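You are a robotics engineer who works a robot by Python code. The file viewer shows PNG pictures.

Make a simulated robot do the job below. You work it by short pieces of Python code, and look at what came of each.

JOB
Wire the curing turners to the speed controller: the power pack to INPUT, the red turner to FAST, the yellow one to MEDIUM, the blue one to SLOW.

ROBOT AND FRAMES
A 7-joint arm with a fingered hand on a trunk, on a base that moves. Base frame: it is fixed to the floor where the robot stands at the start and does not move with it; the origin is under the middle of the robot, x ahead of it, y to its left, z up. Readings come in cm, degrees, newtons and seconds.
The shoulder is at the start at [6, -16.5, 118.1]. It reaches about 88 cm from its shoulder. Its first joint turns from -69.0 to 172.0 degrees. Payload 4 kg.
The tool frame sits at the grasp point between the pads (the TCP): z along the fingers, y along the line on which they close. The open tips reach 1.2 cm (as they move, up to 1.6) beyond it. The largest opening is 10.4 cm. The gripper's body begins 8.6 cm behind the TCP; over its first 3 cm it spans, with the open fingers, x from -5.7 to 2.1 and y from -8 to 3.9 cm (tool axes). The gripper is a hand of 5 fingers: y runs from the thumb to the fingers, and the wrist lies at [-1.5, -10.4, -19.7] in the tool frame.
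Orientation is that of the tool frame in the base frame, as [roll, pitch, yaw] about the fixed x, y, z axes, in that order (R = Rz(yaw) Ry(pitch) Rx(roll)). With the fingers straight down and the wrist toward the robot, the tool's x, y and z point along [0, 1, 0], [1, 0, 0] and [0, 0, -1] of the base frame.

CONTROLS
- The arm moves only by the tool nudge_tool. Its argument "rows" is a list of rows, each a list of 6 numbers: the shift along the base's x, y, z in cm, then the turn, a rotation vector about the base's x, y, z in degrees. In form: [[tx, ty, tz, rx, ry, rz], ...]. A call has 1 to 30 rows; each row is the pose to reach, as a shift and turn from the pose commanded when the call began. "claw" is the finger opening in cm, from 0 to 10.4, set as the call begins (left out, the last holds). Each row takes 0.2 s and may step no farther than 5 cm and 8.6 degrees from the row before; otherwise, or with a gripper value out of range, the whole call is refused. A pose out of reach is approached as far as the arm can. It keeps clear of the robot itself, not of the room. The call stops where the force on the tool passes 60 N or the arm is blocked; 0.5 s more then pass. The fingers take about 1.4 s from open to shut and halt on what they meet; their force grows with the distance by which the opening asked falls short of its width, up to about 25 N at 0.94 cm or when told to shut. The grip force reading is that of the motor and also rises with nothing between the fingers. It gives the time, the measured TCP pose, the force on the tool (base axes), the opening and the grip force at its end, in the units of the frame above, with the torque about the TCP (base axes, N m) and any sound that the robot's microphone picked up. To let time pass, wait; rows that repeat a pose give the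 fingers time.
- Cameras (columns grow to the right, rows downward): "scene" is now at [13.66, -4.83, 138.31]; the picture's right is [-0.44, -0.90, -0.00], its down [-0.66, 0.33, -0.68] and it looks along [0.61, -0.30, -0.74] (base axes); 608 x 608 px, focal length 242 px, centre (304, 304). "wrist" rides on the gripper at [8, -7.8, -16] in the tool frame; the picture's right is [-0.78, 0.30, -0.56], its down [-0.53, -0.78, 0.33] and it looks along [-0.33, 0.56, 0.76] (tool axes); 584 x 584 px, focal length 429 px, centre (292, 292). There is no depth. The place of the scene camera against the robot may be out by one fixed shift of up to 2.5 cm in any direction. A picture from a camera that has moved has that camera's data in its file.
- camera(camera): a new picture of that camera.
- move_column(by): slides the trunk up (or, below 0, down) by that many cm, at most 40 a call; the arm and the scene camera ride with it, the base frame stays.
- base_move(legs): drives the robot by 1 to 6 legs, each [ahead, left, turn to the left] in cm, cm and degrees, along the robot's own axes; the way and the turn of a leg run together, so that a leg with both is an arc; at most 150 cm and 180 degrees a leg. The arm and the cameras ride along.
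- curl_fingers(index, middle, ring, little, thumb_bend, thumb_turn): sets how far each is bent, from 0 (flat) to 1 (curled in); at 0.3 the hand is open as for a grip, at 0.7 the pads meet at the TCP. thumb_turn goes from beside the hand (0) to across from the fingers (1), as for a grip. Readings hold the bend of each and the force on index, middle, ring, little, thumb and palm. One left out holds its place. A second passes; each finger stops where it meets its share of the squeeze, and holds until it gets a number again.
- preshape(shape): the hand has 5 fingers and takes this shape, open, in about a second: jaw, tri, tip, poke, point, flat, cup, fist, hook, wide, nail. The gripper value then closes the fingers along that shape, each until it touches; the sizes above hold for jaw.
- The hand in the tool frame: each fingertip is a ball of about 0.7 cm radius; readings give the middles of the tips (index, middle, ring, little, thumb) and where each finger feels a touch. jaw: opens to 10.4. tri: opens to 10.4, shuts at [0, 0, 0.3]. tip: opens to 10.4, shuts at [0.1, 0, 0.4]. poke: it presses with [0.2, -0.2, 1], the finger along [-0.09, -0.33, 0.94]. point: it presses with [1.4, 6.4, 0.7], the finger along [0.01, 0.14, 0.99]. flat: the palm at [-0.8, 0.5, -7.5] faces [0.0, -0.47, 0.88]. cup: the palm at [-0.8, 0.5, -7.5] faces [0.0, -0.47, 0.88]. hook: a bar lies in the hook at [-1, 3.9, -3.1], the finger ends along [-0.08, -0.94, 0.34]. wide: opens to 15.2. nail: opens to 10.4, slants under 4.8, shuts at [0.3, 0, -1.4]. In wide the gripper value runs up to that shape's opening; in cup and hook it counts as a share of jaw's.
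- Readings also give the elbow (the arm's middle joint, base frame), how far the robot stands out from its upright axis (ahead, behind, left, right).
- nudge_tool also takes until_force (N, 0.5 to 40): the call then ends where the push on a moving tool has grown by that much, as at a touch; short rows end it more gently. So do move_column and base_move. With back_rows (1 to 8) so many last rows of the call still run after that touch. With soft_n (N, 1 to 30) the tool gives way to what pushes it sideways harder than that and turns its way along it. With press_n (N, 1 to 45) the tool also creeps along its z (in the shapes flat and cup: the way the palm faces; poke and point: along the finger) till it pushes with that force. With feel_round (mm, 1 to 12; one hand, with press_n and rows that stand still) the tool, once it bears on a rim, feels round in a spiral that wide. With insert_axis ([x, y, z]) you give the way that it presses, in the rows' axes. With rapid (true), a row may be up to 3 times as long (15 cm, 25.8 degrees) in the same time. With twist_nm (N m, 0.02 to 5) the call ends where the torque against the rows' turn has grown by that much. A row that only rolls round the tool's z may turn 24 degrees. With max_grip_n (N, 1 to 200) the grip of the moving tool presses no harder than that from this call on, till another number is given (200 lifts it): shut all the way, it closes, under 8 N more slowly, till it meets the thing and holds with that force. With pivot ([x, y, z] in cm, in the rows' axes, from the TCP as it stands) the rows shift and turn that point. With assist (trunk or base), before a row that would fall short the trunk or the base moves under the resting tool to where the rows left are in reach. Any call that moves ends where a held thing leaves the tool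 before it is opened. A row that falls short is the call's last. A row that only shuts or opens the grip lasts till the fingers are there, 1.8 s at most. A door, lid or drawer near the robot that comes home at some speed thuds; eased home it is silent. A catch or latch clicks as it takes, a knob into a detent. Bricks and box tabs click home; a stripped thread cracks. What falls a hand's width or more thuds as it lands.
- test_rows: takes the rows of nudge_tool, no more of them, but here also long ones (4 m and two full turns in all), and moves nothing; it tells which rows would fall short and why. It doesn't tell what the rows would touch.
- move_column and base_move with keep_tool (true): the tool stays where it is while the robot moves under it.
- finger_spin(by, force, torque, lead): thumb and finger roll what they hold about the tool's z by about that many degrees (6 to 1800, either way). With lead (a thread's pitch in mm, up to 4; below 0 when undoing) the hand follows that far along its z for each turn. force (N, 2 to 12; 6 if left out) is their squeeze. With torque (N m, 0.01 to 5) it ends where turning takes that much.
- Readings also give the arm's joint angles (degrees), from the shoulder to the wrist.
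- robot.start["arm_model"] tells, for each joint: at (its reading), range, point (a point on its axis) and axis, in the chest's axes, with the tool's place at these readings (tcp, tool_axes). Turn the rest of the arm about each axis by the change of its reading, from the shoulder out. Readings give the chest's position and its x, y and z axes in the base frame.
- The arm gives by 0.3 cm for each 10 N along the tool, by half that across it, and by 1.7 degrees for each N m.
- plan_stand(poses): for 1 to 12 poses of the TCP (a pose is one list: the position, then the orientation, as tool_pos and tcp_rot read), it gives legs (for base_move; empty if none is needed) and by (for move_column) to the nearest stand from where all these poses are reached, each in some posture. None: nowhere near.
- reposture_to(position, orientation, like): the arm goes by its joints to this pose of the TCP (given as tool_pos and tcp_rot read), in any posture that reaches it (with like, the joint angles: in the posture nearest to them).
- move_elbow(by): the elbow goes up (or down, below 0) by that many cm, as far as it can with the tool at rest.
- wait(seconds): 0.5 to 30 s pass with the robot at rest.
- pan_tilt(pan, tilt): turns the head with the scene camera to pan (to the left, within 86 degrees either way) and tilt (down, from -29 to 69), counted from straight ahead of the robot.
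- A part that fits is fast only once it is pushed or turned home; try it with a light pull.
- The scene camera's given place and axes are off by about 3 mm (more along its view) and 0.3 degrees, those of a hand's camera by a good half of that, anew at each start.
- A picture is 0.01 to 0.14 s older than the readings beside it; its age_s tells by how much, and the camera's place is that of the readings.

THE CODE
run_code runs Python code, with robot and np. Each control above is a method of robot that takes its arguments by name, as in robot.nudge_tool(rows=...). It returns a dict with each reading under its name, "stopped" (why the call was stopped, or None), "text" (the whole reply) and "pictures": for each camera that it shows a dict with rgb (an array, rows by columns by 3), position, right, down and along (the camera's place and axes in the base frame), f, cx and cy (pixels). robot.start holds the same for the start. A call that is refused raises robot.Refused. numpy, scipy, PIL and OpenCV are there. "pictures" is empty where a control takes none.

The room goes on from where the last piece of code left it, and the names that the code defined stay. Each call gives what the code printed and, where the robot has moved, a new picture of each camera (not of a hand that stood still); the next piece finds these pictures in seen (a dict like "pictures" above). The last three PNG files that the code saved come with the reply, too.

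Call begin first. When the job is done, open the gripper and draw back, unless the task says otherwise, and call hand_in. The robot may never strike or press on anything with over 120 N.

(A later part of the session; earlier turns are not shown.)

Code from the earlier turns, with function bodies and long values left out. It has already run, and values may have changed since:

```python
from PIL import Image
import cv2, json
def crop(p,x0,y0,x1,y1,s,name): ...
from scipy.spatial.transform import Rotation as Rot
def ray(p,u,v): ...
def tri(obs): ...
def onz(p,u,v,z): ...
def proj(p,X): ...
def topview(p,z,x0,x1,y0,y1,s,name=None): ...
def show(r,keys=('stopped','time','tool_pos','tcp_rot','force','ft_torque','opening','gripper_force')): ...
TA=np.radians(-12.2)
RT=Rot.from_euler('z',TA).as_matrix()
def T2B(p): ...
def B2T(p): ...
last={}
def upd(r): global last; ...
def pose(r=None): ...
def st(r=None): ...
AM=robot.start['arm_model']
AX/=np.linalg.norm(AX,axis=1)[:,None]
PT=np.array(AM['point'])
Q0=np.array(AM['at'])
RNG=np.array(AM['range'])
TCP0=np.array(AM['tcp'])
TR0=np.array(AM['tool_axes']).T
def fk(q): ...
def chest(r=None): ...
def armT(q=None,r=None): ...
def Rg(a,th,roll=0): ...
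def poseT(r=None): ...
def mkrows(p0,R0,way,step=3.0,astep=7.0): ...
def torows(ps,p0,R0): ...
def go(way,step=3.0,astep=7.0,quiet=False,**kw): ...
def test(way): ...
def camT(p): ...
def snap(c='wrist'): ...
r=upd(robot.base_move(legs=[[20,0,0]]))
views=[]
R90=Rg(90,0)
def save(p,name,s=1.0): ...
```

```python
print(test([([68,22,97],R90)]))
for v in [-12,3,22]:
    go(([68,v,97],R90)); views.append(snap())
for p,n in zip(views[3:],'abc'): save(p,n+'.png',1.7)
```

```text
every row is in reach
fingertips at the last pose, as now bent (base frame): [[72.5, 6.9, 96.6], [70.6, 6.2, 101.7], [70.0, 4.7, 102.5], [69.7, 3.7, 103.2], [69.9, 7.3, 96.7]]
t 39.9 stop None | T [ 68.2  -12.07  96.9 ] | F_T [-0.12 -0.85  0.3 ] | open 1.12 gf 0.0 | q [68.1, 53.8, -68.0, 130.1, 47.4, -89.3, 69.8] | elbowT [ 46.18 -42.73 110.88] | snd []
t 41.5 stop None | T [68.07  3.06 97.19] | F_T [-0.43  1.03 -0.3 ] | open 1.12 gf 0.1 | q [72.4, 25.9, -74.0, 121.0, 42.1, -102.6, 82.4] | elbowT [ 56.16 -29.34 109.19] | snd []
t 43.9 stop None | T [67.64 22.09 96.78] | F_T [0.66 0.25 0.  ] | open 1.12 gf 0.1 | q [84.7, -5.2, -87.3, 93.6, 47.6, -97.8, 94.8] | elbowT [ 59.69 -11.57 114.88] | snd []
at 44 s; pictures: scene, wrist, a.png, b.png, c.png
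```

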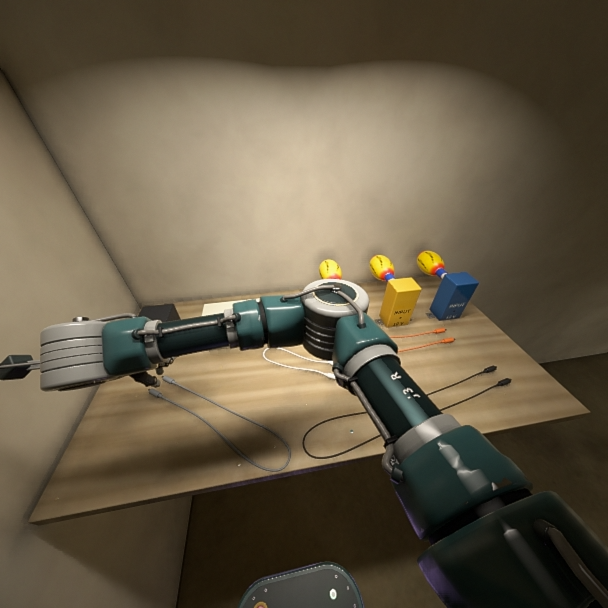

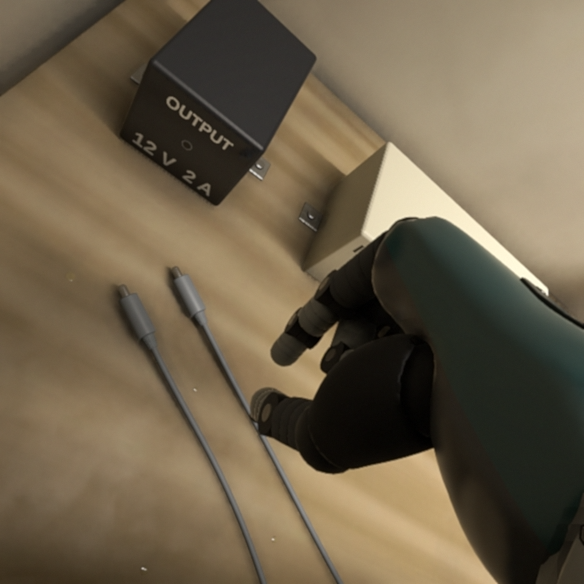

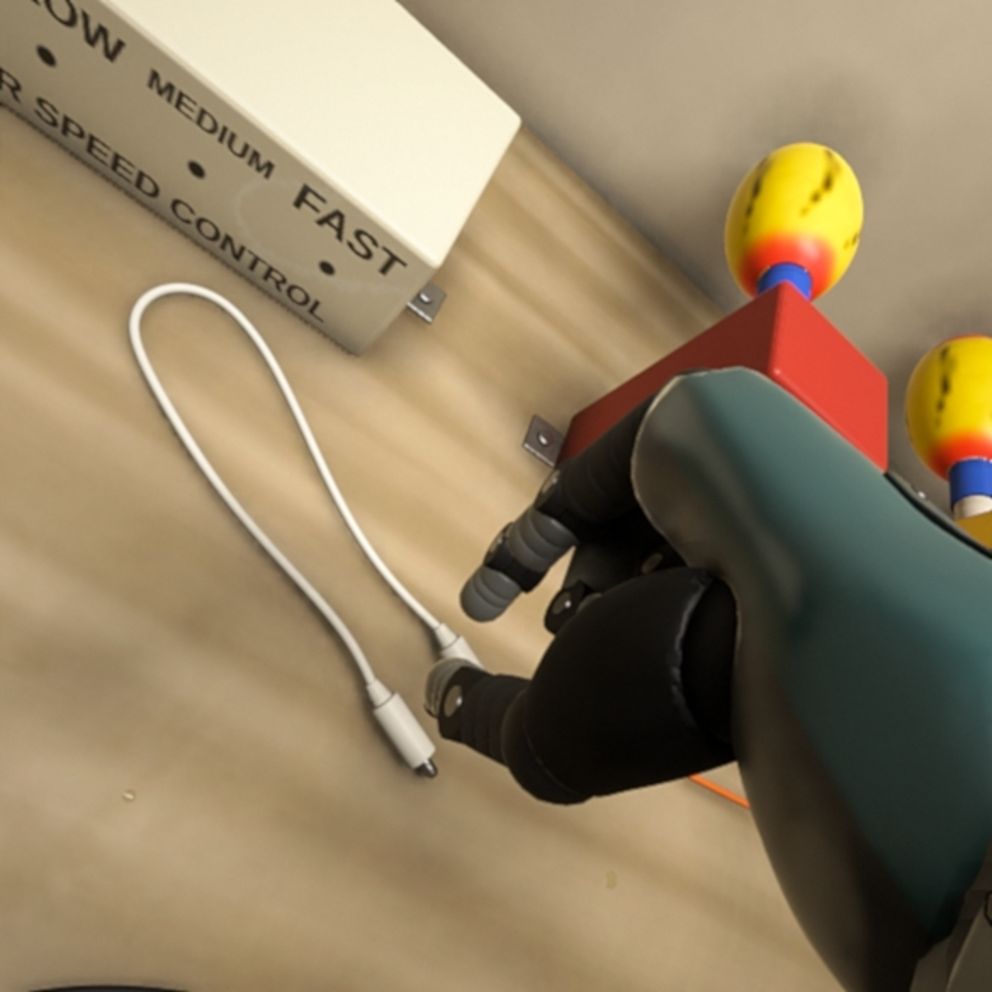

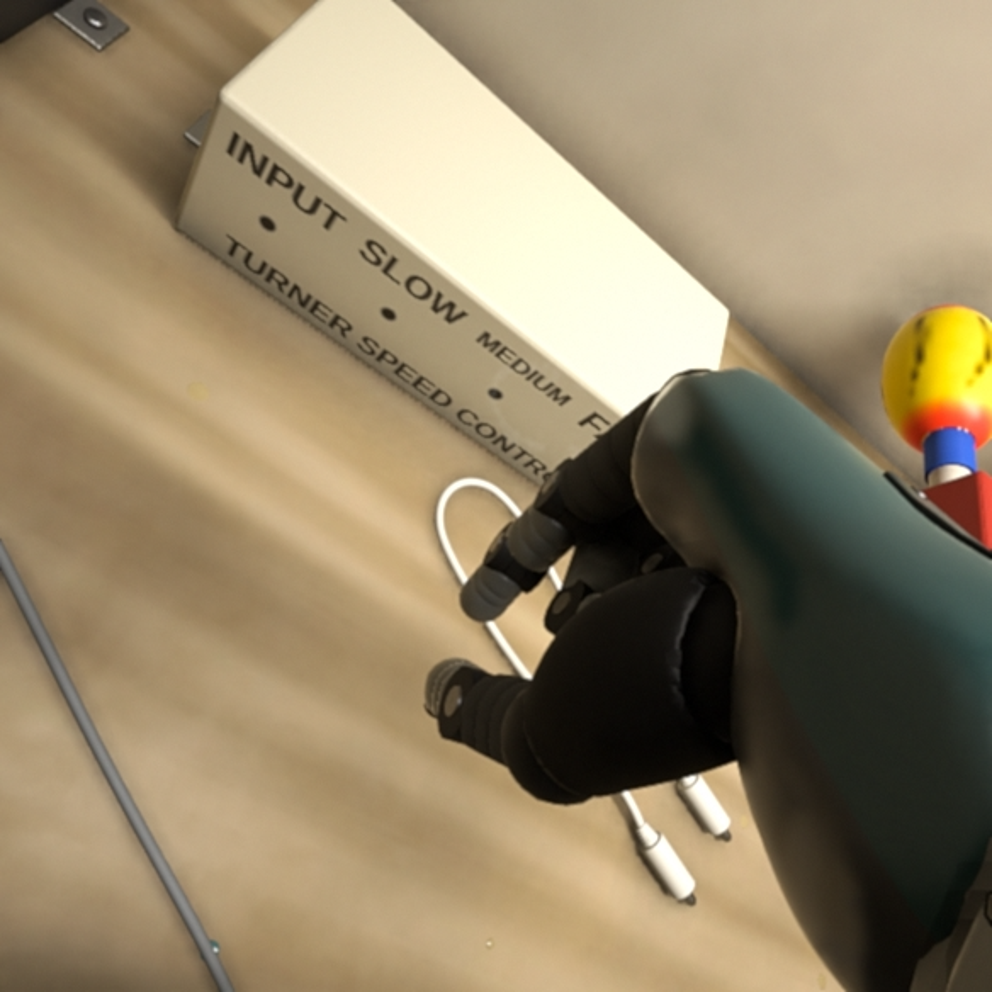

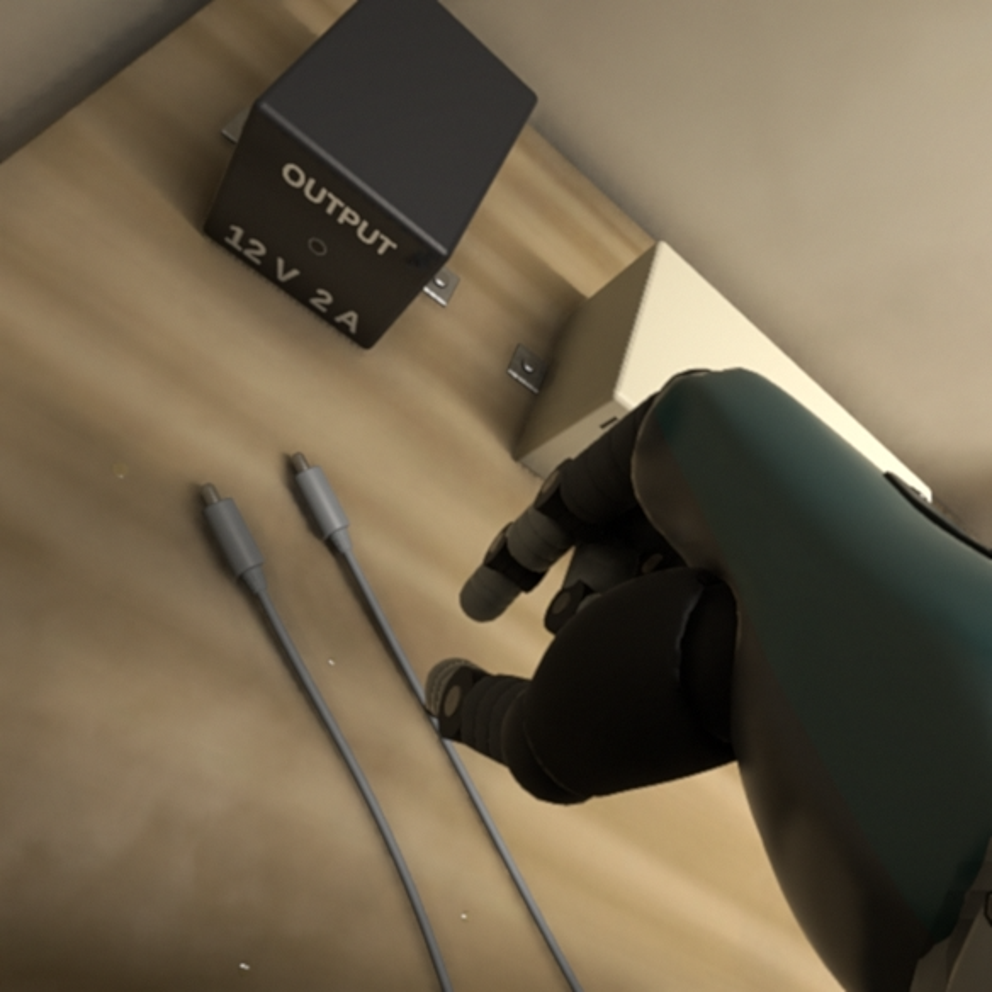

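```python
go(([68,5,100],R90))
r=upd(robot.move_column(by=8,keep_tool=True));st()
for w in [([70,5,97],Rg(135,-15)),([70,8,95],Rg(180,-25))]: print(test([w]).split('\n')[0])
for w in [([70,5,97],Rg(45,10)),([72,5,95],Rg(0,25))]: print(test([w]).split('\n')[0])
go(([70,3,97],Rg(135,-15)));views.append(snap())
go(([68,-2,95],Rg(180,-25)));views.append(snap())
save(views[-2],'a.png');save(views[-1],'b.png')
```

```text
t 45.7 stop None | T [ 68.29   4.97 100.21] | F_T [-0.43  0.11  0.4 ] | open 1.12 gf 0.2 | q [88.0, 23.8, -86.9, 118.5, 52.2, -95.2, 91.8] | elbowT [ 58.31 -28.13 118.56] | snd []
t 47.6 stop None | T [ 68.16   4.93 100.11] | F_T [0.03 0.82 0.1 ] | open 1.12 gf 0.1 | q [80.2, 23.9, -93.9, 116.8, 41.3, -90.0, 94.5] | elbowT [ 57.57 -28.49 121.95] | snd []
every row is in reach
every row is in reach
every row is in reach
would fall short: row 4 (row 4: joint 6, 7 at its end (1 is at the shoulder); short by 0.7 cm and 12.0 degrees; another posture of the arm reaches the last pose; with assist the robot looks for a place from which the rows are in reach)
t 49.6 stop None | T [70.2   2.84 97.13] | F_T [-0.47 -0.2   0.1 ] | open 1.12 gf 0.1 | q [85.1, 31.5, -104.3, 116.1, 39.4, -61.5, 51.2] | elbowT [ 55.99 -32.62 124.36] | snd []
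t 51.5 stop None | T [67.94 -1.83 95.19] | F_T [ 0.81 -0.44 -0.1 ] | open 1.12 gf 0.1 | q [96.1, 43.1, -125.3, 117.6, 46.7, -20.7, 4.0] | elbowT [ 52.01 -38.46 129.62] | snd []
at 52 s; pictures: scene, wrist, a.png, b.png
```

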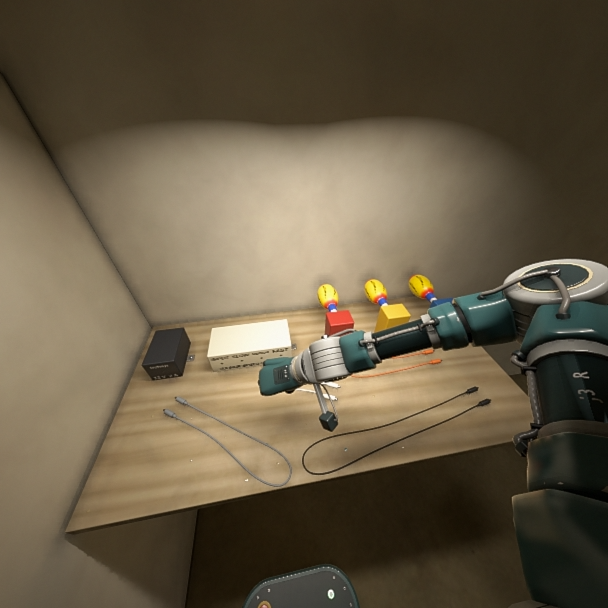

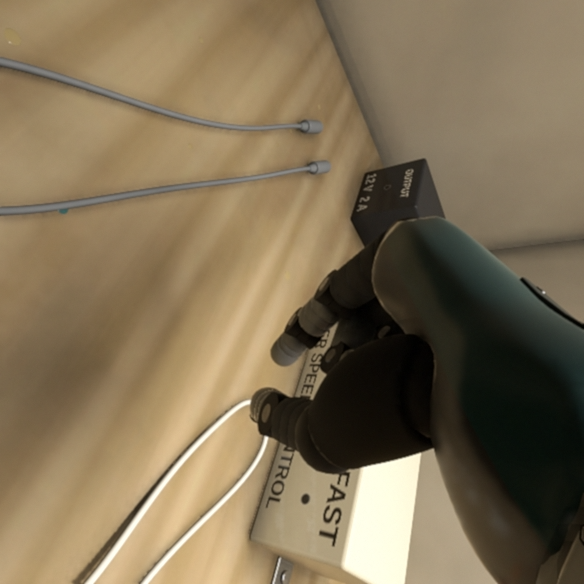

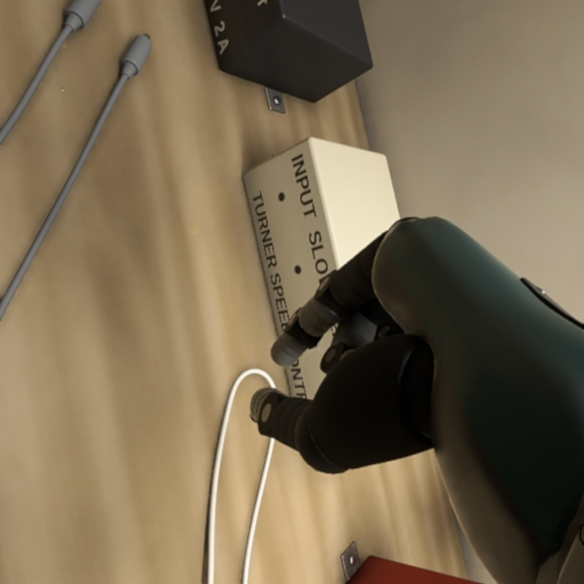

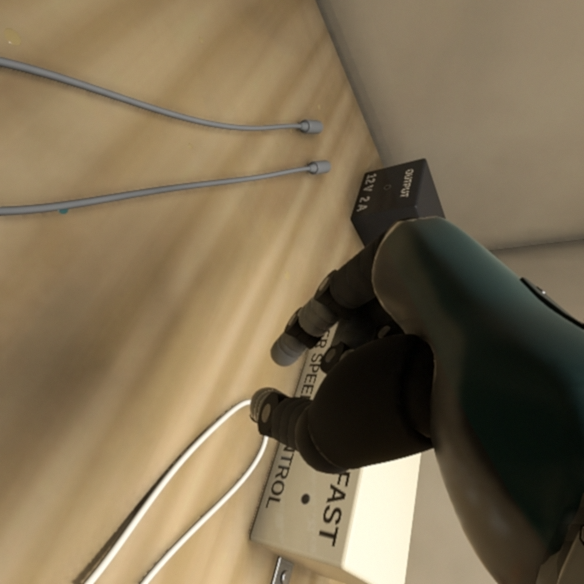

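```python
from scipy.optimize import least_squares
def chestT(bu,bv,head=0,zc=None):
    zc=zc or last['chest position'][2]
    return np.array([bu,bv-0.4,zc]),Rot.from_euler('z',head,degrees=True).as_matrix()
def curchest():
    c,C=chest();return B2T(c),RT.T@C
def ik(p,R,ch=None,q0=None,w=0.002,qn=None):
    c,C=ch or curchest()
    pc=C.T@(np.array(p,float)-c);Rc=C.T@R
    q0=np.array(last['joint angles'] if q0 is None else q0,float)
    mid=RNG.mean(1);hw=(RNG[:,1]-RNG[:,0])/2
    def f(q):
        pp,RR,pts=fk(q)
        reg=0.08*((q-mid)/hw)**3 if qn is None else w*(q-np.array(qn))
        return np.r_[pp-pc,20*Rot.from_matrix(RR@Rc.T).as_rotvec(),reg]
    s=least_squares(f,np.clip(q0,RNG[:,0]+1,RNG[:,1]-1),bounds=(RNG[:,0],RNG[:,1]),x_scale=30,max_nfev=60)
    e=np.linalg.norm(s.fun[:6]);q=s.x
    pts=np.array([c+C@x for x in fk(q)[2]])
    return q,e,np.min(np.minimum(q-RNG[:,0],RNG[:,1]-q)),pts
qA=[70,50,-80,90,60,-60,100];qB=[70,50,-80,90,-110,60,-60]
for name,p,R,b in [('pack',[82,32.4,87.7],Rg(0,22,30),(26,12)),('inp',[82,15.3,87.7],Rg(0,22,0),(26,12)),('inp30',[82,15.3,87.7],Rg(0,22,30),(26,12)),('fast',[82,-3,87.7],Rg(0,22,0),(22,0)),('red',[82,-22,87.7],Rg(0,22,0),(22,0)),('blue',[82,-59,87.7],Rg(0,22,0),(22,-30)),
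  ('whitepick',[72,-17,84.5],Rg(-115,22),(22,0)),('blackpick',[63,-57,84.5],Rg(-78,22),(22,-25)),('greypick',[76,27,84.5],Rg(50,22),(24,12))]:
    for q0 in(qA,qB):
        q,e,m,pts=ik(p,R,chestT(*b),q0);print(name,q.round(),round(e,2),round(m),'elb',pts[3].round(),'wr',pts[5].round())
```

```text
pack [ 48. -13. -64.  61.  18. -94. 162.] 0.0 10 elb [ 57.   5. 107.] wr [ 73.  33. 108.]
pack [  73.  -10. -104.   61. -119.   78.    3.] 0.0 13 elb [ 64.   4. 118.] wr [ 73.  33. 108.]
inp [  50.    0.  -73.   72.   12. -115.  154.] 0.0 0 elb [ 58.  -3. 107.] wr [ 73.  26. 105.]
inp [  79.   -2. -117.   72. -118.   96.   -0.] 0.0 19 elb [ 65.  -1. 121.] wr [ 73.  26. 105.]
inp30 [  38.   11.  -54.   89.   18. -100.  153.] 0.0 15 elb [ 54.  -9. 102.] wr [ 73.  15. 108.]
inp30 [  77.   17. -107.   89. -123.   74.    4.] 0.0 40 elb [ 64. -13. 120.] wr [ 73.  15. 108.]
fast [  46.    5.  -61.   71.    2. -110.  142.] 0.0 5 elb [ 53. -18. 105.] wr [ 73.   7. 105.]
fast [  80.    5. -117.   71. -120.   91.   -6.] 0.0 24 elb [ 61. -18. 121.] wr [ 73.   7. 105.]
red [  44.   32.  -60.   87.   11. -101.  138.] 0.0 14 elb [ 49. -33. 107.] wr [ 73. -12. 105.]
red [  80.   33. -116.   87. -132.   85.  -13.] 0.0 30 elb [ 57. -33. 122.] wr [ 73. -12. 105.]
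blue [ 38.  37. -50.  87.  10. -96. 131.] 0.0 19 elb [ 46. -66. 107.] wr [ 73. -49. 105.]
blue [  78.   42. -112.   87. -137.   81.  -20.] 0.0 27 elb [ 54. -68. 122.] wr [ 73. -49. 105.]
whitepick [  57.  -23.   68.   53.  -78. -115.  172.] 5.13 0 elb [ 55.  -5. 111.] wr [ 84. -18. 103.]
whitepick [  72.   17. -108.   43.  -67.  100.   57.] 0.0 15 elb [ 59. -25. 117.] wr [ 85. -13. 102.]
blackpick [  25.  -19.   32.   87.  -70. -111.  135.] 0.0 4 elb [ 43. -31.  99.] wr [ 71. -46. 102.]
blackpick [  76.   44. -116.   87.  -93.   96.   41.] 0.0 19 elb [ 53. -64. 121.] wr [ 71. -46. 102.]
greypick [ 57.   3. -97.  83.  17. -88. 139.] 0.0 26 elb [ 59.  -4. 110.] wr [ 62.  27. 102.]
greypick [  73.   -2. -117.   83. -146.   80.  -25.] 0.0 18 elb [ 62.  -1. 117.] wr [ 62.  27. 102.]
at 52 s; pictures: none, as the robot has not moved
```

```python
for w in [([68,-12,95],Rg(165,-25)),([66,-25,95],Rg(140,-20)),([66,-42,95],Rg(140,-20)),([64,-60,95],Rg(135,-20)),([66,-58,99],Rg(60,0)),([66,-38,99],Rg(60,0)),([68,-18,99],Rg(60,0)),([68,0,99],Rg(65,0))]:
    t=test([w]).split('\n')[0]
    if 'every' not in t: print('skip',t);continue
    go(w);views.append(snap())
def mosaic(ps,name,n=4,s=0.75):
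    ims=[cv2.resize(np.asarray(p['rgb']).astype('uint8'),(int(584*s),int(584*s)),interpolation=cv2.INTER_AREA) for p in ps]
    while len(ims)%n: ims.append(ims[0]*0)
    Image.fromarray(np.vstack([np.hstack(ims[i:i+n]) for i in range(0,len(ims),n)])).save(name)
mosaic(views[8:],'a.png')
```

```text
t 52.8 stop None | T [ 68.09 -12.25  94.84] | F_T [-0.37  1.25  0.  ] | open 1.12 gf 0.1 | q [94.6, 59.6, -124.4, 121.9, 41.9, -25.2, 6.7] | elbowT [ 44.54 -45.11 128.47] | snd []
t 54.3 stop None | T [ 65.93 -24.96  94.97] | F_T [-0.03  0.61  0.7 ] | open 1.12 gf 0.2 | q [93.7, 79.1, -122.1, 124.1, 43.6, -31.0, 13.0] | elbowT [ 34.57 -49.44 127.61] | snd []
t 56.6 stop None | T [ 65.85 -41.8   95.12] | F_T [ 0.2  -0.47  0.3 ] | open 1.12 gf 0.1 | q [95.9, 93.7, -119.7, 105.1, 100.6, -27.6, -57.0] | elbowT [ 25.97 -50.51 127.06] | snd []
t 58.5 stop None | T [ 63.86 -59.93  94.74] | F_T [ 0.14 -0.17 -0.8 ] | open 1.12 gf 0.1 | q [97.1, 93.6, -121.4, 73.4, 138.9, -41.5, -99.2] | elbowT [ 26.09 -50.66 126.44] | snd []
t 61.4 stop None | T [ 66.4  -57.93  99.01] | F_T [ 0.   0.  -0.6] | open 1.12 gf 0.0 | q [87.0, 94.3, -101.9, 92.6, 64.7, -44.4, 42.0] | elbowT [ 25.28 -50.44 127.2 ] | snd []
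t 63.9 stop None | T [ 65.78 -38.02  99.15] | F_T [ 0.7   0.56 -0.4 ] | open 1.12 gf 0.0 | q [82.1, 87.3, -98.6, 122.2, 43.0, -65.0, 79.0] | elbowT [ 30.   -50.42 126.87] | snd []
t 65.9 stop None | T [ 68.22 -18.06  99.21] | F_T [-0.24  0.15  0.4 ] | open 1.12 gf 0.0 | q [82.9, 55.1, -100.5, 126.4, 40.8, -89.4, 106.6] | elbowT [ 46.95 -43.15 125.27] | snd []
t 68.3 stop None | T [67.91  0.07 99.  ] | F_T [-0.66  0.68  0.7 ] | open 1.12 gf 0.0 | q [79.9, 24.0, -97.4, 115.8, 44.1, -101.3, 116.6] | elbowT [ 57.51 -28.81 122.86] | snd []
at 68 s; pictures: scene, wrist, a.png
```

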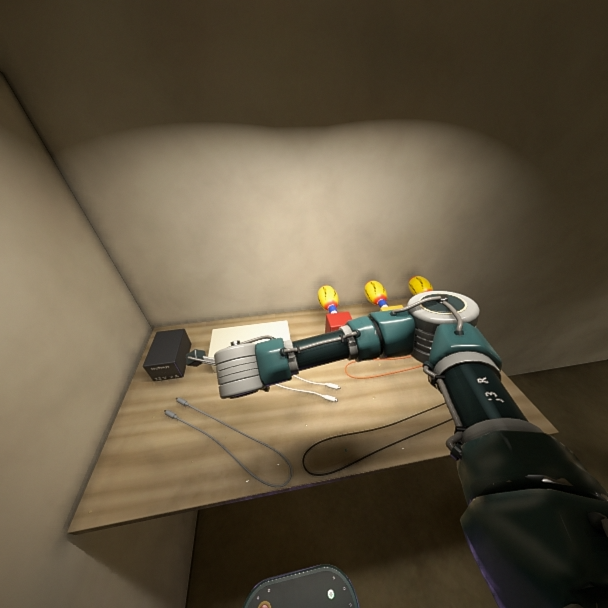

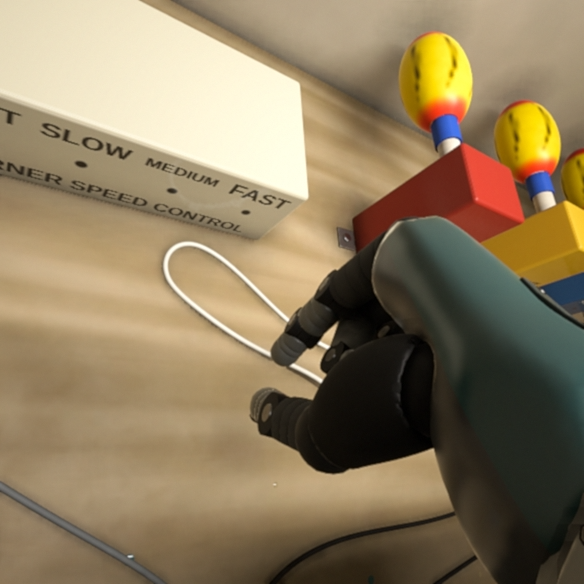

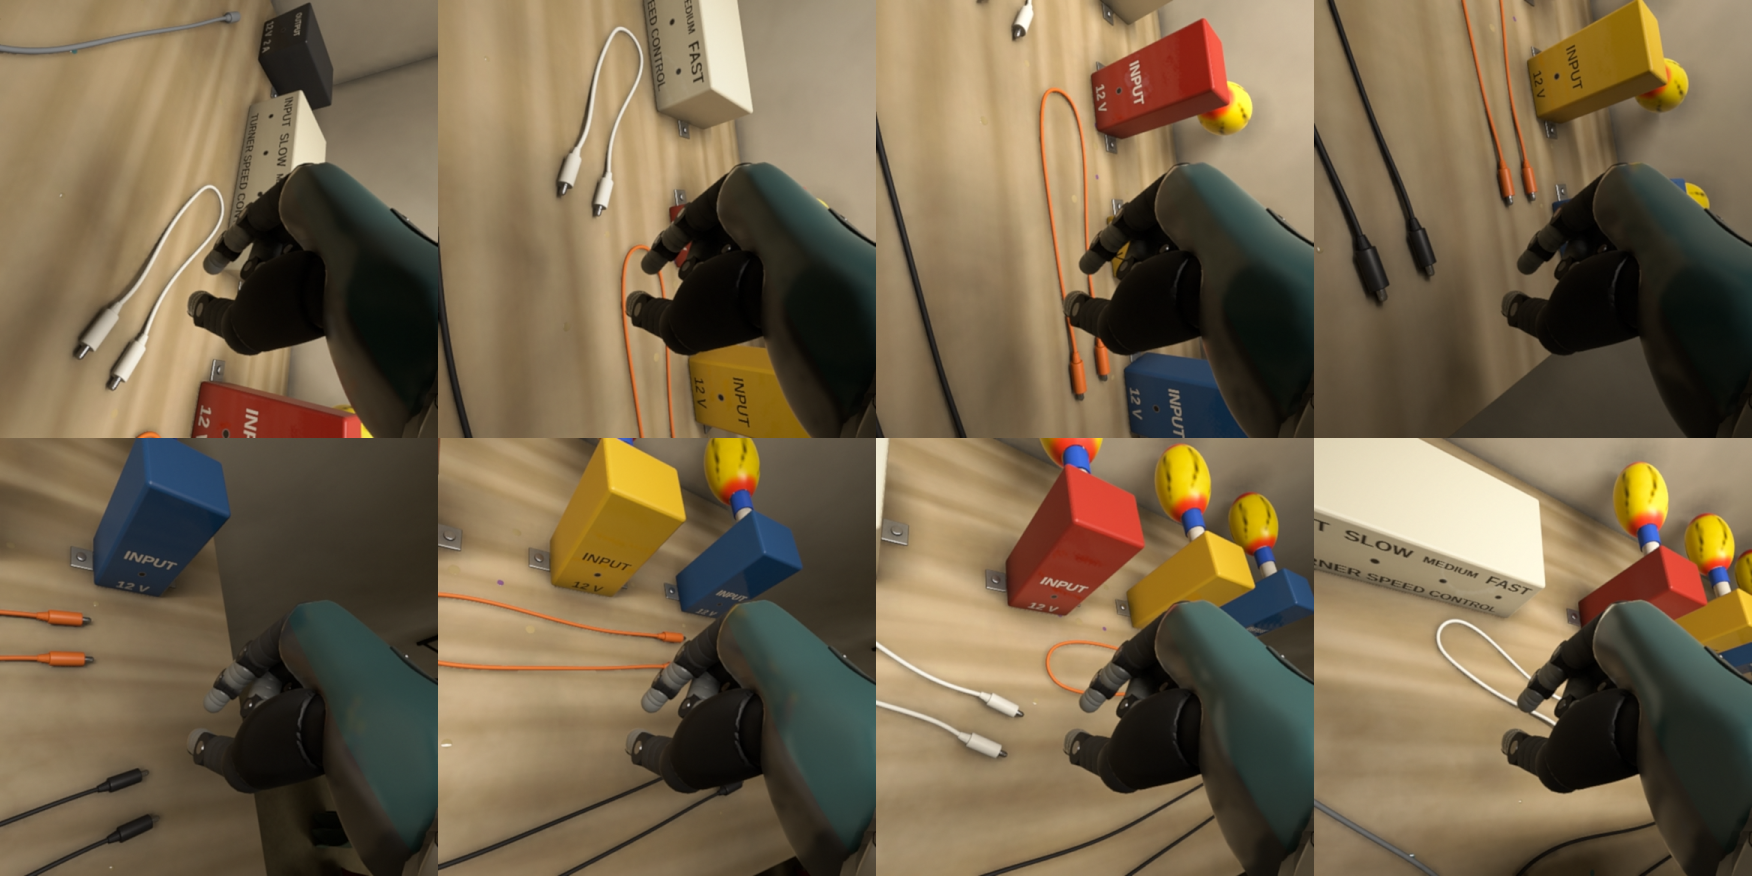

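```python
k=1/0.75;j=1/1.7
init=dict(blue=[(0,(440*j,314*j)),(12,(143*k,(575-438)*k)),(10,((1156-876)*k,408*k))],
 yel=[(1,(421*j,291*j)),(11,((1557-1314)*k,76*k)),(13,((598-438)*k,(575-438)*k))],
 red=[(2,(405*j,286*j)),(10,((1119-876)*k,91*k)),(14,((1053-876)*k,(597-438)*k))],
 fast=[(3,(327*j,268*j)),(7,(305,499)),(15,(245,212))],
 med=[(3,(196*j,169*j)),(4,(495*j,394*j)),(15,(172,191))],
 slow=[(3,(46*j,56*j)),(4,(388*j,313*j)),(6,(297,269)),(15,(81,164))],
 inp=[(4,(267*j,223*j)),(6,(281,197)),(8,(271*k,116*k))],
 pack=[(5,(318*j,246*j)),(7,(388,187))])
SK={}
for n,o in init.items():
    x,e=tri([(views[i],*uv) for i,uv in o]);SK[n]=x;print(n,x,e)
def faceview(p,c,half=1.5,s=40):
    ys=c[1]-(np.arange(int(2*half*s))+0.5)/s+half;zs=c[2]-(np.arange(int(2*half*s))+0.5)/s+half
    Z,Y=np.meshgrid(zs,ys,indexing='ij')
    D=np.stack([np.full_like(Y,c[0]),Y,Z],-1)-p['position']
    zz=D@p['along'];u=p['cx']+p['f']*(D@p['right'])/zz;v=p['cy']+p['f']*(D@p['down'])/zz
    u[zz<=0]=-10
    return cv2.remap(np.asarray(p['rgb']).astype('uint8'),(u-0.5).astype('f4'),(v-0.5).astype('f4'),cv2.INTER_CUBIC)
rows=[]
for n,c in SK.items():
    rows.append(np.hstack([faceview(p,c,1.2,40) for p in views]))
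Image.fromarray(np.vstack(rows)).save('a.png')
```

```text
blue [ 82.75 -58.71  88.92] [0.06, 0.16, 0.13]
yel [ 82.79 -40.71  88.94] [0.07, 0.1, 0.1]
red [ 82.94 -22.66  88.76] [0.08, 0.13, 0.16]
fast [82.91 -3.6  88.89] [0.05, 0.11, 0.06]
med [82.72  2.44 89.12] [0.01, 0.04, 0.04]
slow [82.82  8.39 89.05] [0.04, 0.07, 0.09, 0.05]
inp [83.16 14.37 88.79] [0.06, 0.07, 0.02]
pack [83.07 31.31 88.97] [0.11, 0.11]
at 68 s; pictures: a.png
```

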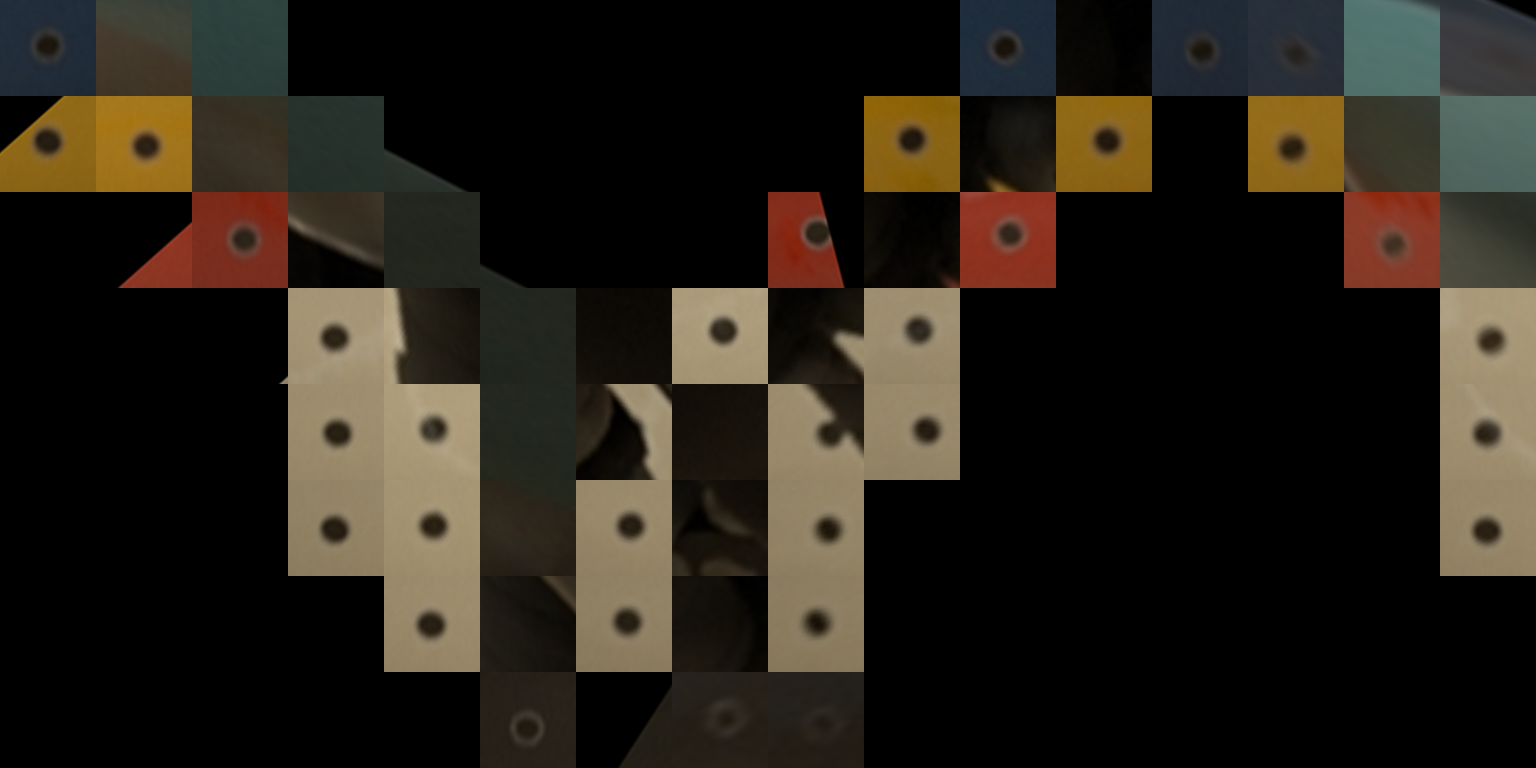

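```python
def findhole(p,c,half=1.0,s=40):
    im=faceview(p,c,half,s).astype('f4').mean(2)
    n=int(0.44*s);yy,xx=np.mgrid[-n:n+1,-n:n+1];rr=np.hypot(xx,yy)/s
    t=np.clip((rr-0.25)/0.12,0,1).astype('f4');m=(rr<0.42).astype('f4')
    res=cv2.matchTemplate(im,t,cv2.TM_CCOEFF_NORMED,mask=m);res[~np.isfinite(res)]=0
    i,j=np.unravel_index(res.argmax(),res.shape)
    X=np.array([c[0],c[1]+half-(j+n+0.5)/s,c[2]+half-(i+n+0.5)/s])
    return X,proj(p,X),float(res.max())
vis=dict(blue=[0,10,12],yel=[0,1,9,11,13],red=[2,10,14],fast=[3,7,9,15],med=[3,4,9,15],slow=[3,4,6,8,15],inp=[4,6,8],pack=[5,7])
OBS=[]
for n,l in vis.items():
    for i in l:
        X,uv,sc=findhole(views[i],SK[n]);OBS.append((n,i,uv));
        if sc<0.85: print(n,i,X,sc)
def corr(p,m):
    # m: shift(3, camera axes), rotvec deg(3, camera axes)
    C=np.stack([p['right'],p['down'],p['along']],1);q=dict(p)
    q['position']=p['position']+C@m[:3];C2=C@Rot.from_rotvec(np.radians(m[3:6])).as_matrix()
    q['right'],q['down'],q['along']=C2.T;return q
def BA(views,OBS,pts):
    names=list(pts);nv=len(views)
    def f(x):
        m=x[:6];d=x[6:6+6*nv].reshape(nv,6);X=dict(zip(names,x[6+6*nv:].reshape(-1,3)))
        vs=[corr(v,m+dd) for v,dd in zip(views,d)]
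        r=[(proj(vs[i],X[n])-uv)/0.4 for n,i,uv in OBS]
        return np.r_[np.concatenate(r),m[:3]/0.2,m[3:]/0.2,(d[:,:3]/0.06).ravel(),(d[:,3:]/0.08).ravel()]
    s=least_squares(f,np.r_[np.zeros(6+6*nv),np.concatenate([pts[n] for n in names])],loss='soft_l1')
    x=s.x;cov=np.linalg.pinv(s.jac.T@s.jac);sd=np.sqrt(np.diag(cov))
    return x[:6],sd[:6],x[6:6+6*nv].reshape(nv,6),dict(zip(names,x[6+6*nv:].reshape(-1,3))),s
m,sd,d,X,s=BA(views,OBS,SK)
print(m,sd,s.cost,len(OBS));print(d.std(0))
for n in X: print(n,X[n])
# is the camera's pose consistent with the tool's reading?
for p in views[:6]:
    tp,tR=p['tool'];print(tR.T@(p['position']-tp),tR.T@p['along'],tR.T@p['right'])
```

```text
pack 7 [83.07 31.15 89.01] 0.6731860637664795
[-0.04 -0.16  0.02 -0.02  0.01 -0.04] [0.13 0.11 0.15 0.16 0.14 0.08] 5.491939058368462 29
[0.03 0.02 0.01 0.02 0.03 0.01]
blue [ 82.93 -58.66  88.85]
yel [ 82.9  -40.61  88.93]
red [ 82.98 -22.61  88.85]
fast [82.96 -3.56 88.93]
med [82.99  2.45 88.92]
slow [83.02  8.47 88.91]
inp [83.1  14.49 88.85]
pack [83.09 31.41 88.9 ]
[  7.89  -7.64 -15.99] [-0.33  0.56  0.76] [-0.78  0.29 -0.56]
[  7.89  -7.61 -16.01] [-0.33  0.56  0.76] [-0.78  0.3  -0.56]
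[  7.89  -7.55 -15.97] [-0.33  0.56  0.76] [-0.78  0.3  -0.56]
[  8.12  -7.72 -16.12] [-0.33  0.56  0.76] [-0.78  0.29 -0.56]
[  7.96  -7.66 -16.09] [-0.33  0.56  0.76] [-0.78  0.29 -0.56]
[  8.02  -7.69 -16.06] [-0.33  0.56  0.76] [-0.78  0.3  -0.56]
at 68 s; pictures: none, as the robot has not moved
```

```python
MOUNT=m.copy()
V=[corr(v,MOUNT) for v in views]
print(tri([(V[1],217*j,228*j),(V[2],511*j,447*j),(V[13],(500.5-438)*k,(582-438)*k),(V[14],(1104.5-876)*k,(628.5-438)*k),(V[10],(1097-876)*k,176.5*k)]))
print(tri([(V[2],331*j,684*j),(V[3],611*j,880*j)]))
print(tri([(V[3],128*j,796*j),(V[4],490*j,943*j),(V[15],274.5,485)]))
ZT=84.9
def multi_top(vs,z,x0,x1,y0,y1,s):
    return [topview(v,z,x0,x1,y0,y1,s) for v in vs]
a=topview(V[12],ZT+0.7,55,85,-66,-46,30);b=topview(V[0],ZT+0.7,55,85,-66,-46,30)
Image.fromarray(np.hstack([a,b])).save('a.png')
sc=snap('scene')
topview(camT(robot.start['pictures']['scene']),83.8,45,95,-75,47,10,'b.png');
```

```text
(array([ 82.29, -31.98,  84.91]), [0.03, 0.06, 0.05, 0.02, 0.08])
(array([ 67.05, -28.57,  84.61]), [0.06, 0.06])
(array([62.71, -7.68, 85.14]), [0.03, 0.07, 0.07])
at 68 s; pictures: a.png, b.png
```

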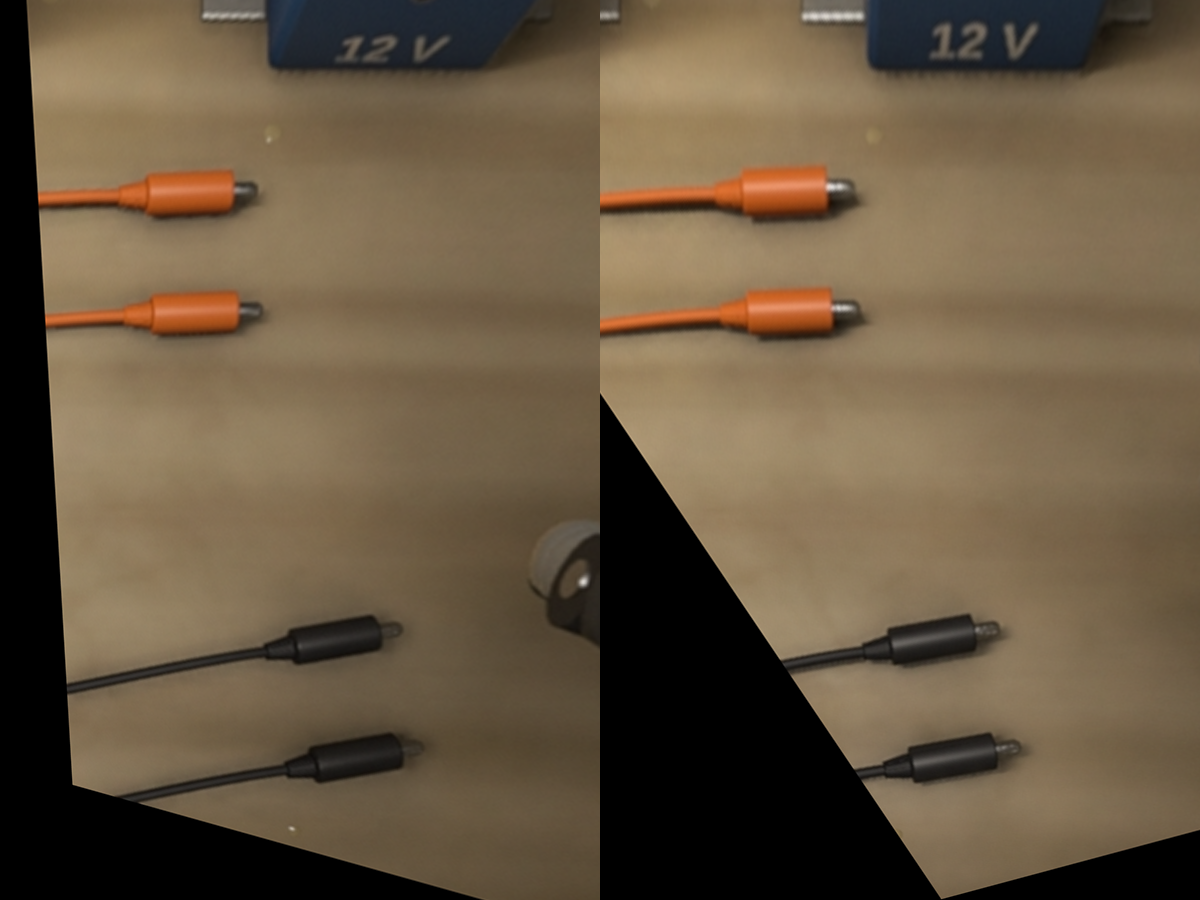

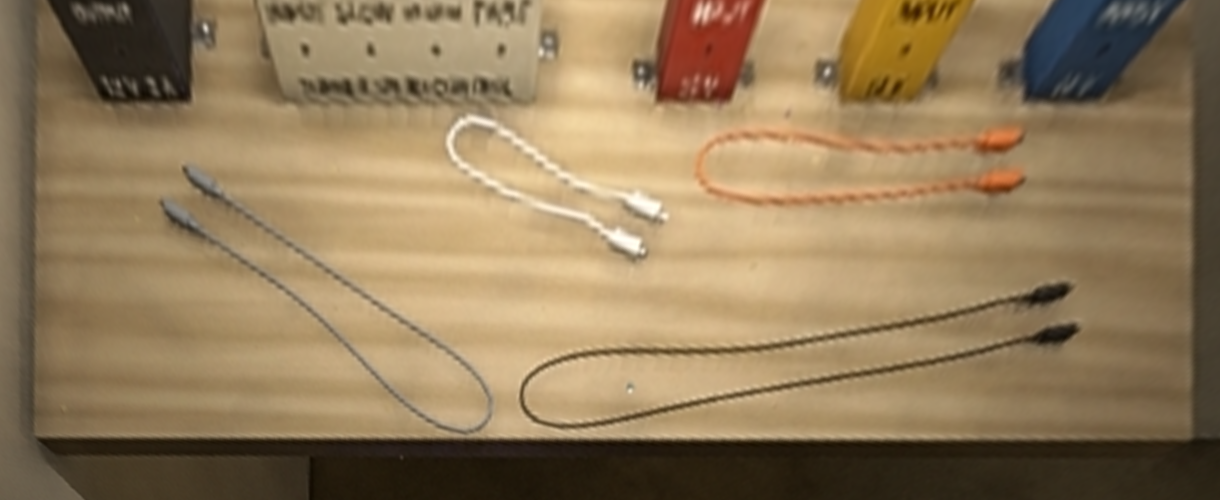

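```python
for name,p,R,b in [('O1relay',[78.6,-51,85.8],Rg(93,0),(22,-25)),('O1relay',[78.6,-51,85.8],Rg(93,0),(22,-45)),('Wrelay',[73,-17,85.8],Rg(65,0),(22,0)),('here',[58,-15,112],Rg(40,10),(20,0))]:
    q,e,m_,pts=ik(p,R,chestT(*b),qB);print(name,q.round(),round(e,2),round(m_),'elb',pts[3].round(),'wr',pts[5].round())
go([([66,-3,108],Rg(65,0)),([60,-20,114],Rg(50,10))])
def repost(p,R,like):
    r=upd(robot.reposture_to(position=list(map(float,T2B(p))),orientation=list(map(float,Rot.from_matrix(RT@R).as_euler('xyz',degrees=True))),like=list(map(float,like))));st();return r
q,e,m_,pts=ik([62,-20,114],Rg(20,15),None,qB);print(q,e,m_)
# joint-space path preview
qa=np.array(last['joint angles'])
for t in np.linspace(0,1,7):
    p_,R_,pts=armT(qa+(q-qa)*t);print(p_,pts[3],pts[5])
```

```text
O1relay [  58.   59.  -87.   94. -142.   40. -124.] 0.0 22 elb [ 44. -70. 119.] wr [ 68. -53. 106.]
O1relay [  68.   35. -101.   96. -151.   57.  -98.] 0.0 13 elb [ 55. -79. 118.] wr [ 68. -53. 106.]
Wrelay [  68.   47. -105.  108. -154.   73.  -73.] 0.0 10 elb [ 51. -40. 119.] wr [ 63. -14. 106.]
here [ 106.   51. -100.  144. -109.  108.  -37.] 1.16 0 elb [ 48. -41. 135.] wr [ 49. -10. 132.]
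t 70.8 stop None | T [ 61.29 -16.95 112.8 ] | F_T [-0.15 -0.24  0.3 ] | open 1.12 gf 0.1 | q [100.4, 60.9, -91.3, 143.8, 62.8, -102.4, 119.0] | elbowT [ 43.88 -45.17 131.51] | snd []
[ 126.06   53.18 -118.76  139.56 -105.01  101.63  -24.91] 0.0006372931566503916 4.443780754403974
[ 61.2  -16.65 112.82] [ 44.37 -45.18 131.52] [ 50.24 -13.66 132.08]
[ 68.11  -5.91 120.38] [ 44.73 -44.77 132.86] [ 50.56 -13.24 132.15]
[ 65.48   3.47 127.8 ] [ 44.96 -44.34 134.26] [ 50.89 -12.9  132.21]
[ 57.22   8.35 127.42] [ 45.07 -43.91 135.72] [ 51.22 -12.63 132.29]
[ 51.83   5.59 119.19] [ 45.04 -43.48 137.22] [ 51.57 -12.46 132.39]
[ 54.71  -5.31 111.48] [ 44.87 -43.04 138.76] [ 51.92 -12.39 132.51]
[ 62. -20. 114.] [ 44.56 -42.6  140.3 ] [ 52.28 -12.43 132.66]
at 71 s; pictures: scene, wrist
```

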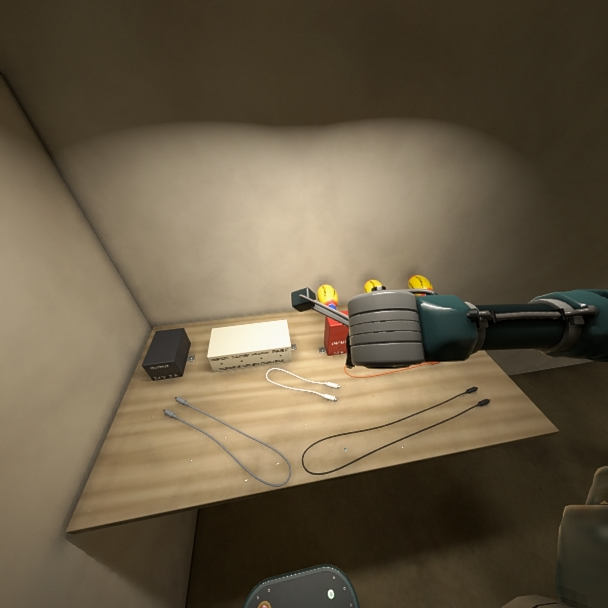

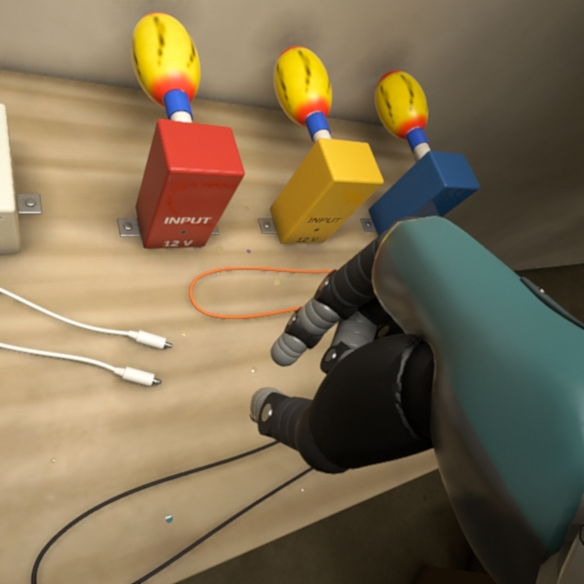

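```python
def st(r=None):
    r=r or last
    p,R=pose(r)
    known=('time','tool_pos','tcp_rot','force','mean force','ft_torque','opening','gripper_force','shape','bend','finger forces','fingertips','joint angles','elbow','trunk travel','robot x','stands out','chest','head pan','joints allow')
    ex=[l for l in r['text'].split('\n') if not l.startswith(known)]
    print('t',r['time'],'stop',r['stopped'],'| T',B2T(p),'| F',B2T(r.get('mean force',r['force'])),'| open',r['opening'],'ff',r['finger forces'],'| q',np.round(r['joint angles']),'|',ex)
go([([68,-18,111],Rg(90,0)),([68,-20,108],Rg(140,-25))])
q,e,m_,pts=ik([69,-20,110],Rg(70,0),None,qB);print(q,e,m_)
qa=np.array(last['joint angles'])
for t in np.linspace(0,1,7):
    p_,R_,pts=armT(qa+(q-qa)*t);print(p_,pts[3],pts[5],p_+R_@np.array([9,-8,-16]))
```

```text
t 73.9 stop None | T [ 67.71 -20.04 107.82] | F [ 0.32 -0.54  1.1 ] | open 1.12 ff [0.0, 0.0, 0.0, 0.0, 0.0, 0.1] | q [ 93.  76. -98. 133.  56. -52.  10.] | []
[  98.77   63.52  -97.65  128.67 -123.87   85.07  -92.64] 0.0003381145639748422 15.32733887153799
[ 67.94 -19.67 107.91] [ 36.81 -48.9  128.88] [ 55.79 -23.18 126.36] [ 51.28 -16.26 118.5 ]
[ 75.34 -14.27 118.23] [ 37.95 -48.51 129.13] [ 56.37 -22.35 126.88] [ 56.14 -19.46 115.86]
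[ 73.16  -6.17 126.53] [ 39.08 -48.08 129.42] [ 56.9  -21.5  127.42] [ 63.36 -21.43 118.03]
[ 65.57   0.13 126.24] [ 40.18 -47.61 129.74] [ 57.41 -20.62 127.98] [ 68.18 -19.64 124.4 ]
[ 60.39  -0.1  118.11] [ 41.25 -47.1  130.1 ] [ 57.87 -19.72 128.55] [ 67.97 -14.56 129.71]
[ 62.42  -7.99 109.99] [ 42.3  -46.55 130.5 ] [ 58.3  -18.79 129.13] [ 65.26  -9.78 129.73]
[ 69. -20. 110.] [ 43.32 -45.96 130.93] [ 58.68 -17.84 129.72] [ 64.56  -8.81 126.  ]
at 74 s; pictures: scene, wrist
```

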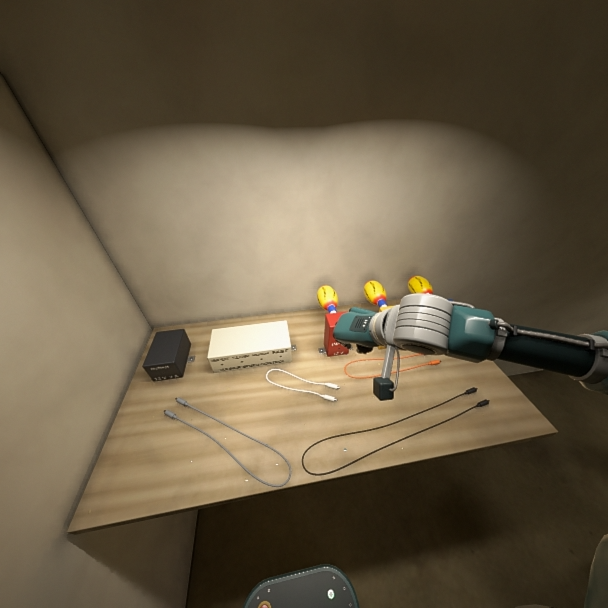

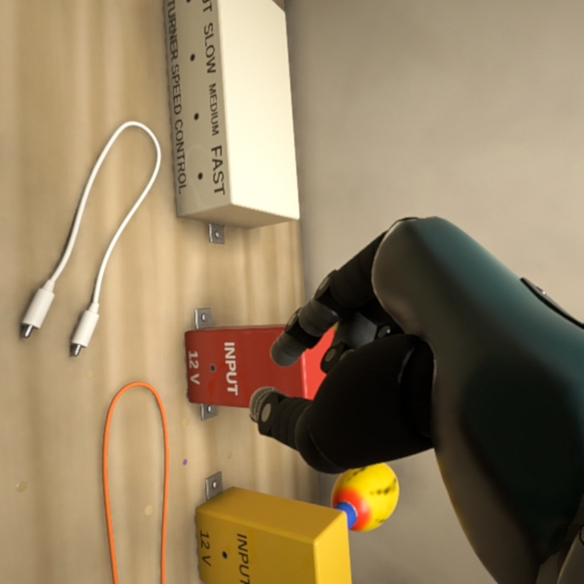

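```python
q1=np.array(last['joint angles']);q1[4:]=[-40,10,0]
p_,R_,_=armT(q1);print(p_)
try:
    repost(p_,R_,q1)
    hv=[snap('scene')]
    q2=np.array(last['joint angles']);q2[4:]=[-110,70,-20]
    p_,R_,_=armT(q2);print(p_)
    repost(p_,R_,q2)
    hv.append(snap('scene'))
except robot.Refused as e: print('refused',e)
```

```text
[ 68.33  -4.92 123.28]
t 77.1 stop None | T [ 68.39  -4.94 123.23] | F [ 0.03  0.31 -1.  ] | open 1.12 ff [0.0, 0.0, 0.0, 0.1, 0.0, 0.0] | q [  98.   75. -102.  133.  -40.   10.    2.] | []
[ 66.57 -17.92 107.26]
t 79.4 stop None | T [ 66.67 -17.84 107.35] | F [-0.05 -0.73 -0.1 ] | open 1.11 ff [0.1, 0.0, 0.1, 0.0, 0.0, 0.1] | q [ 107.   73. -110.  133. -108.   69.  -19.] | []
at 79 s; pictures: scene, wrist
```

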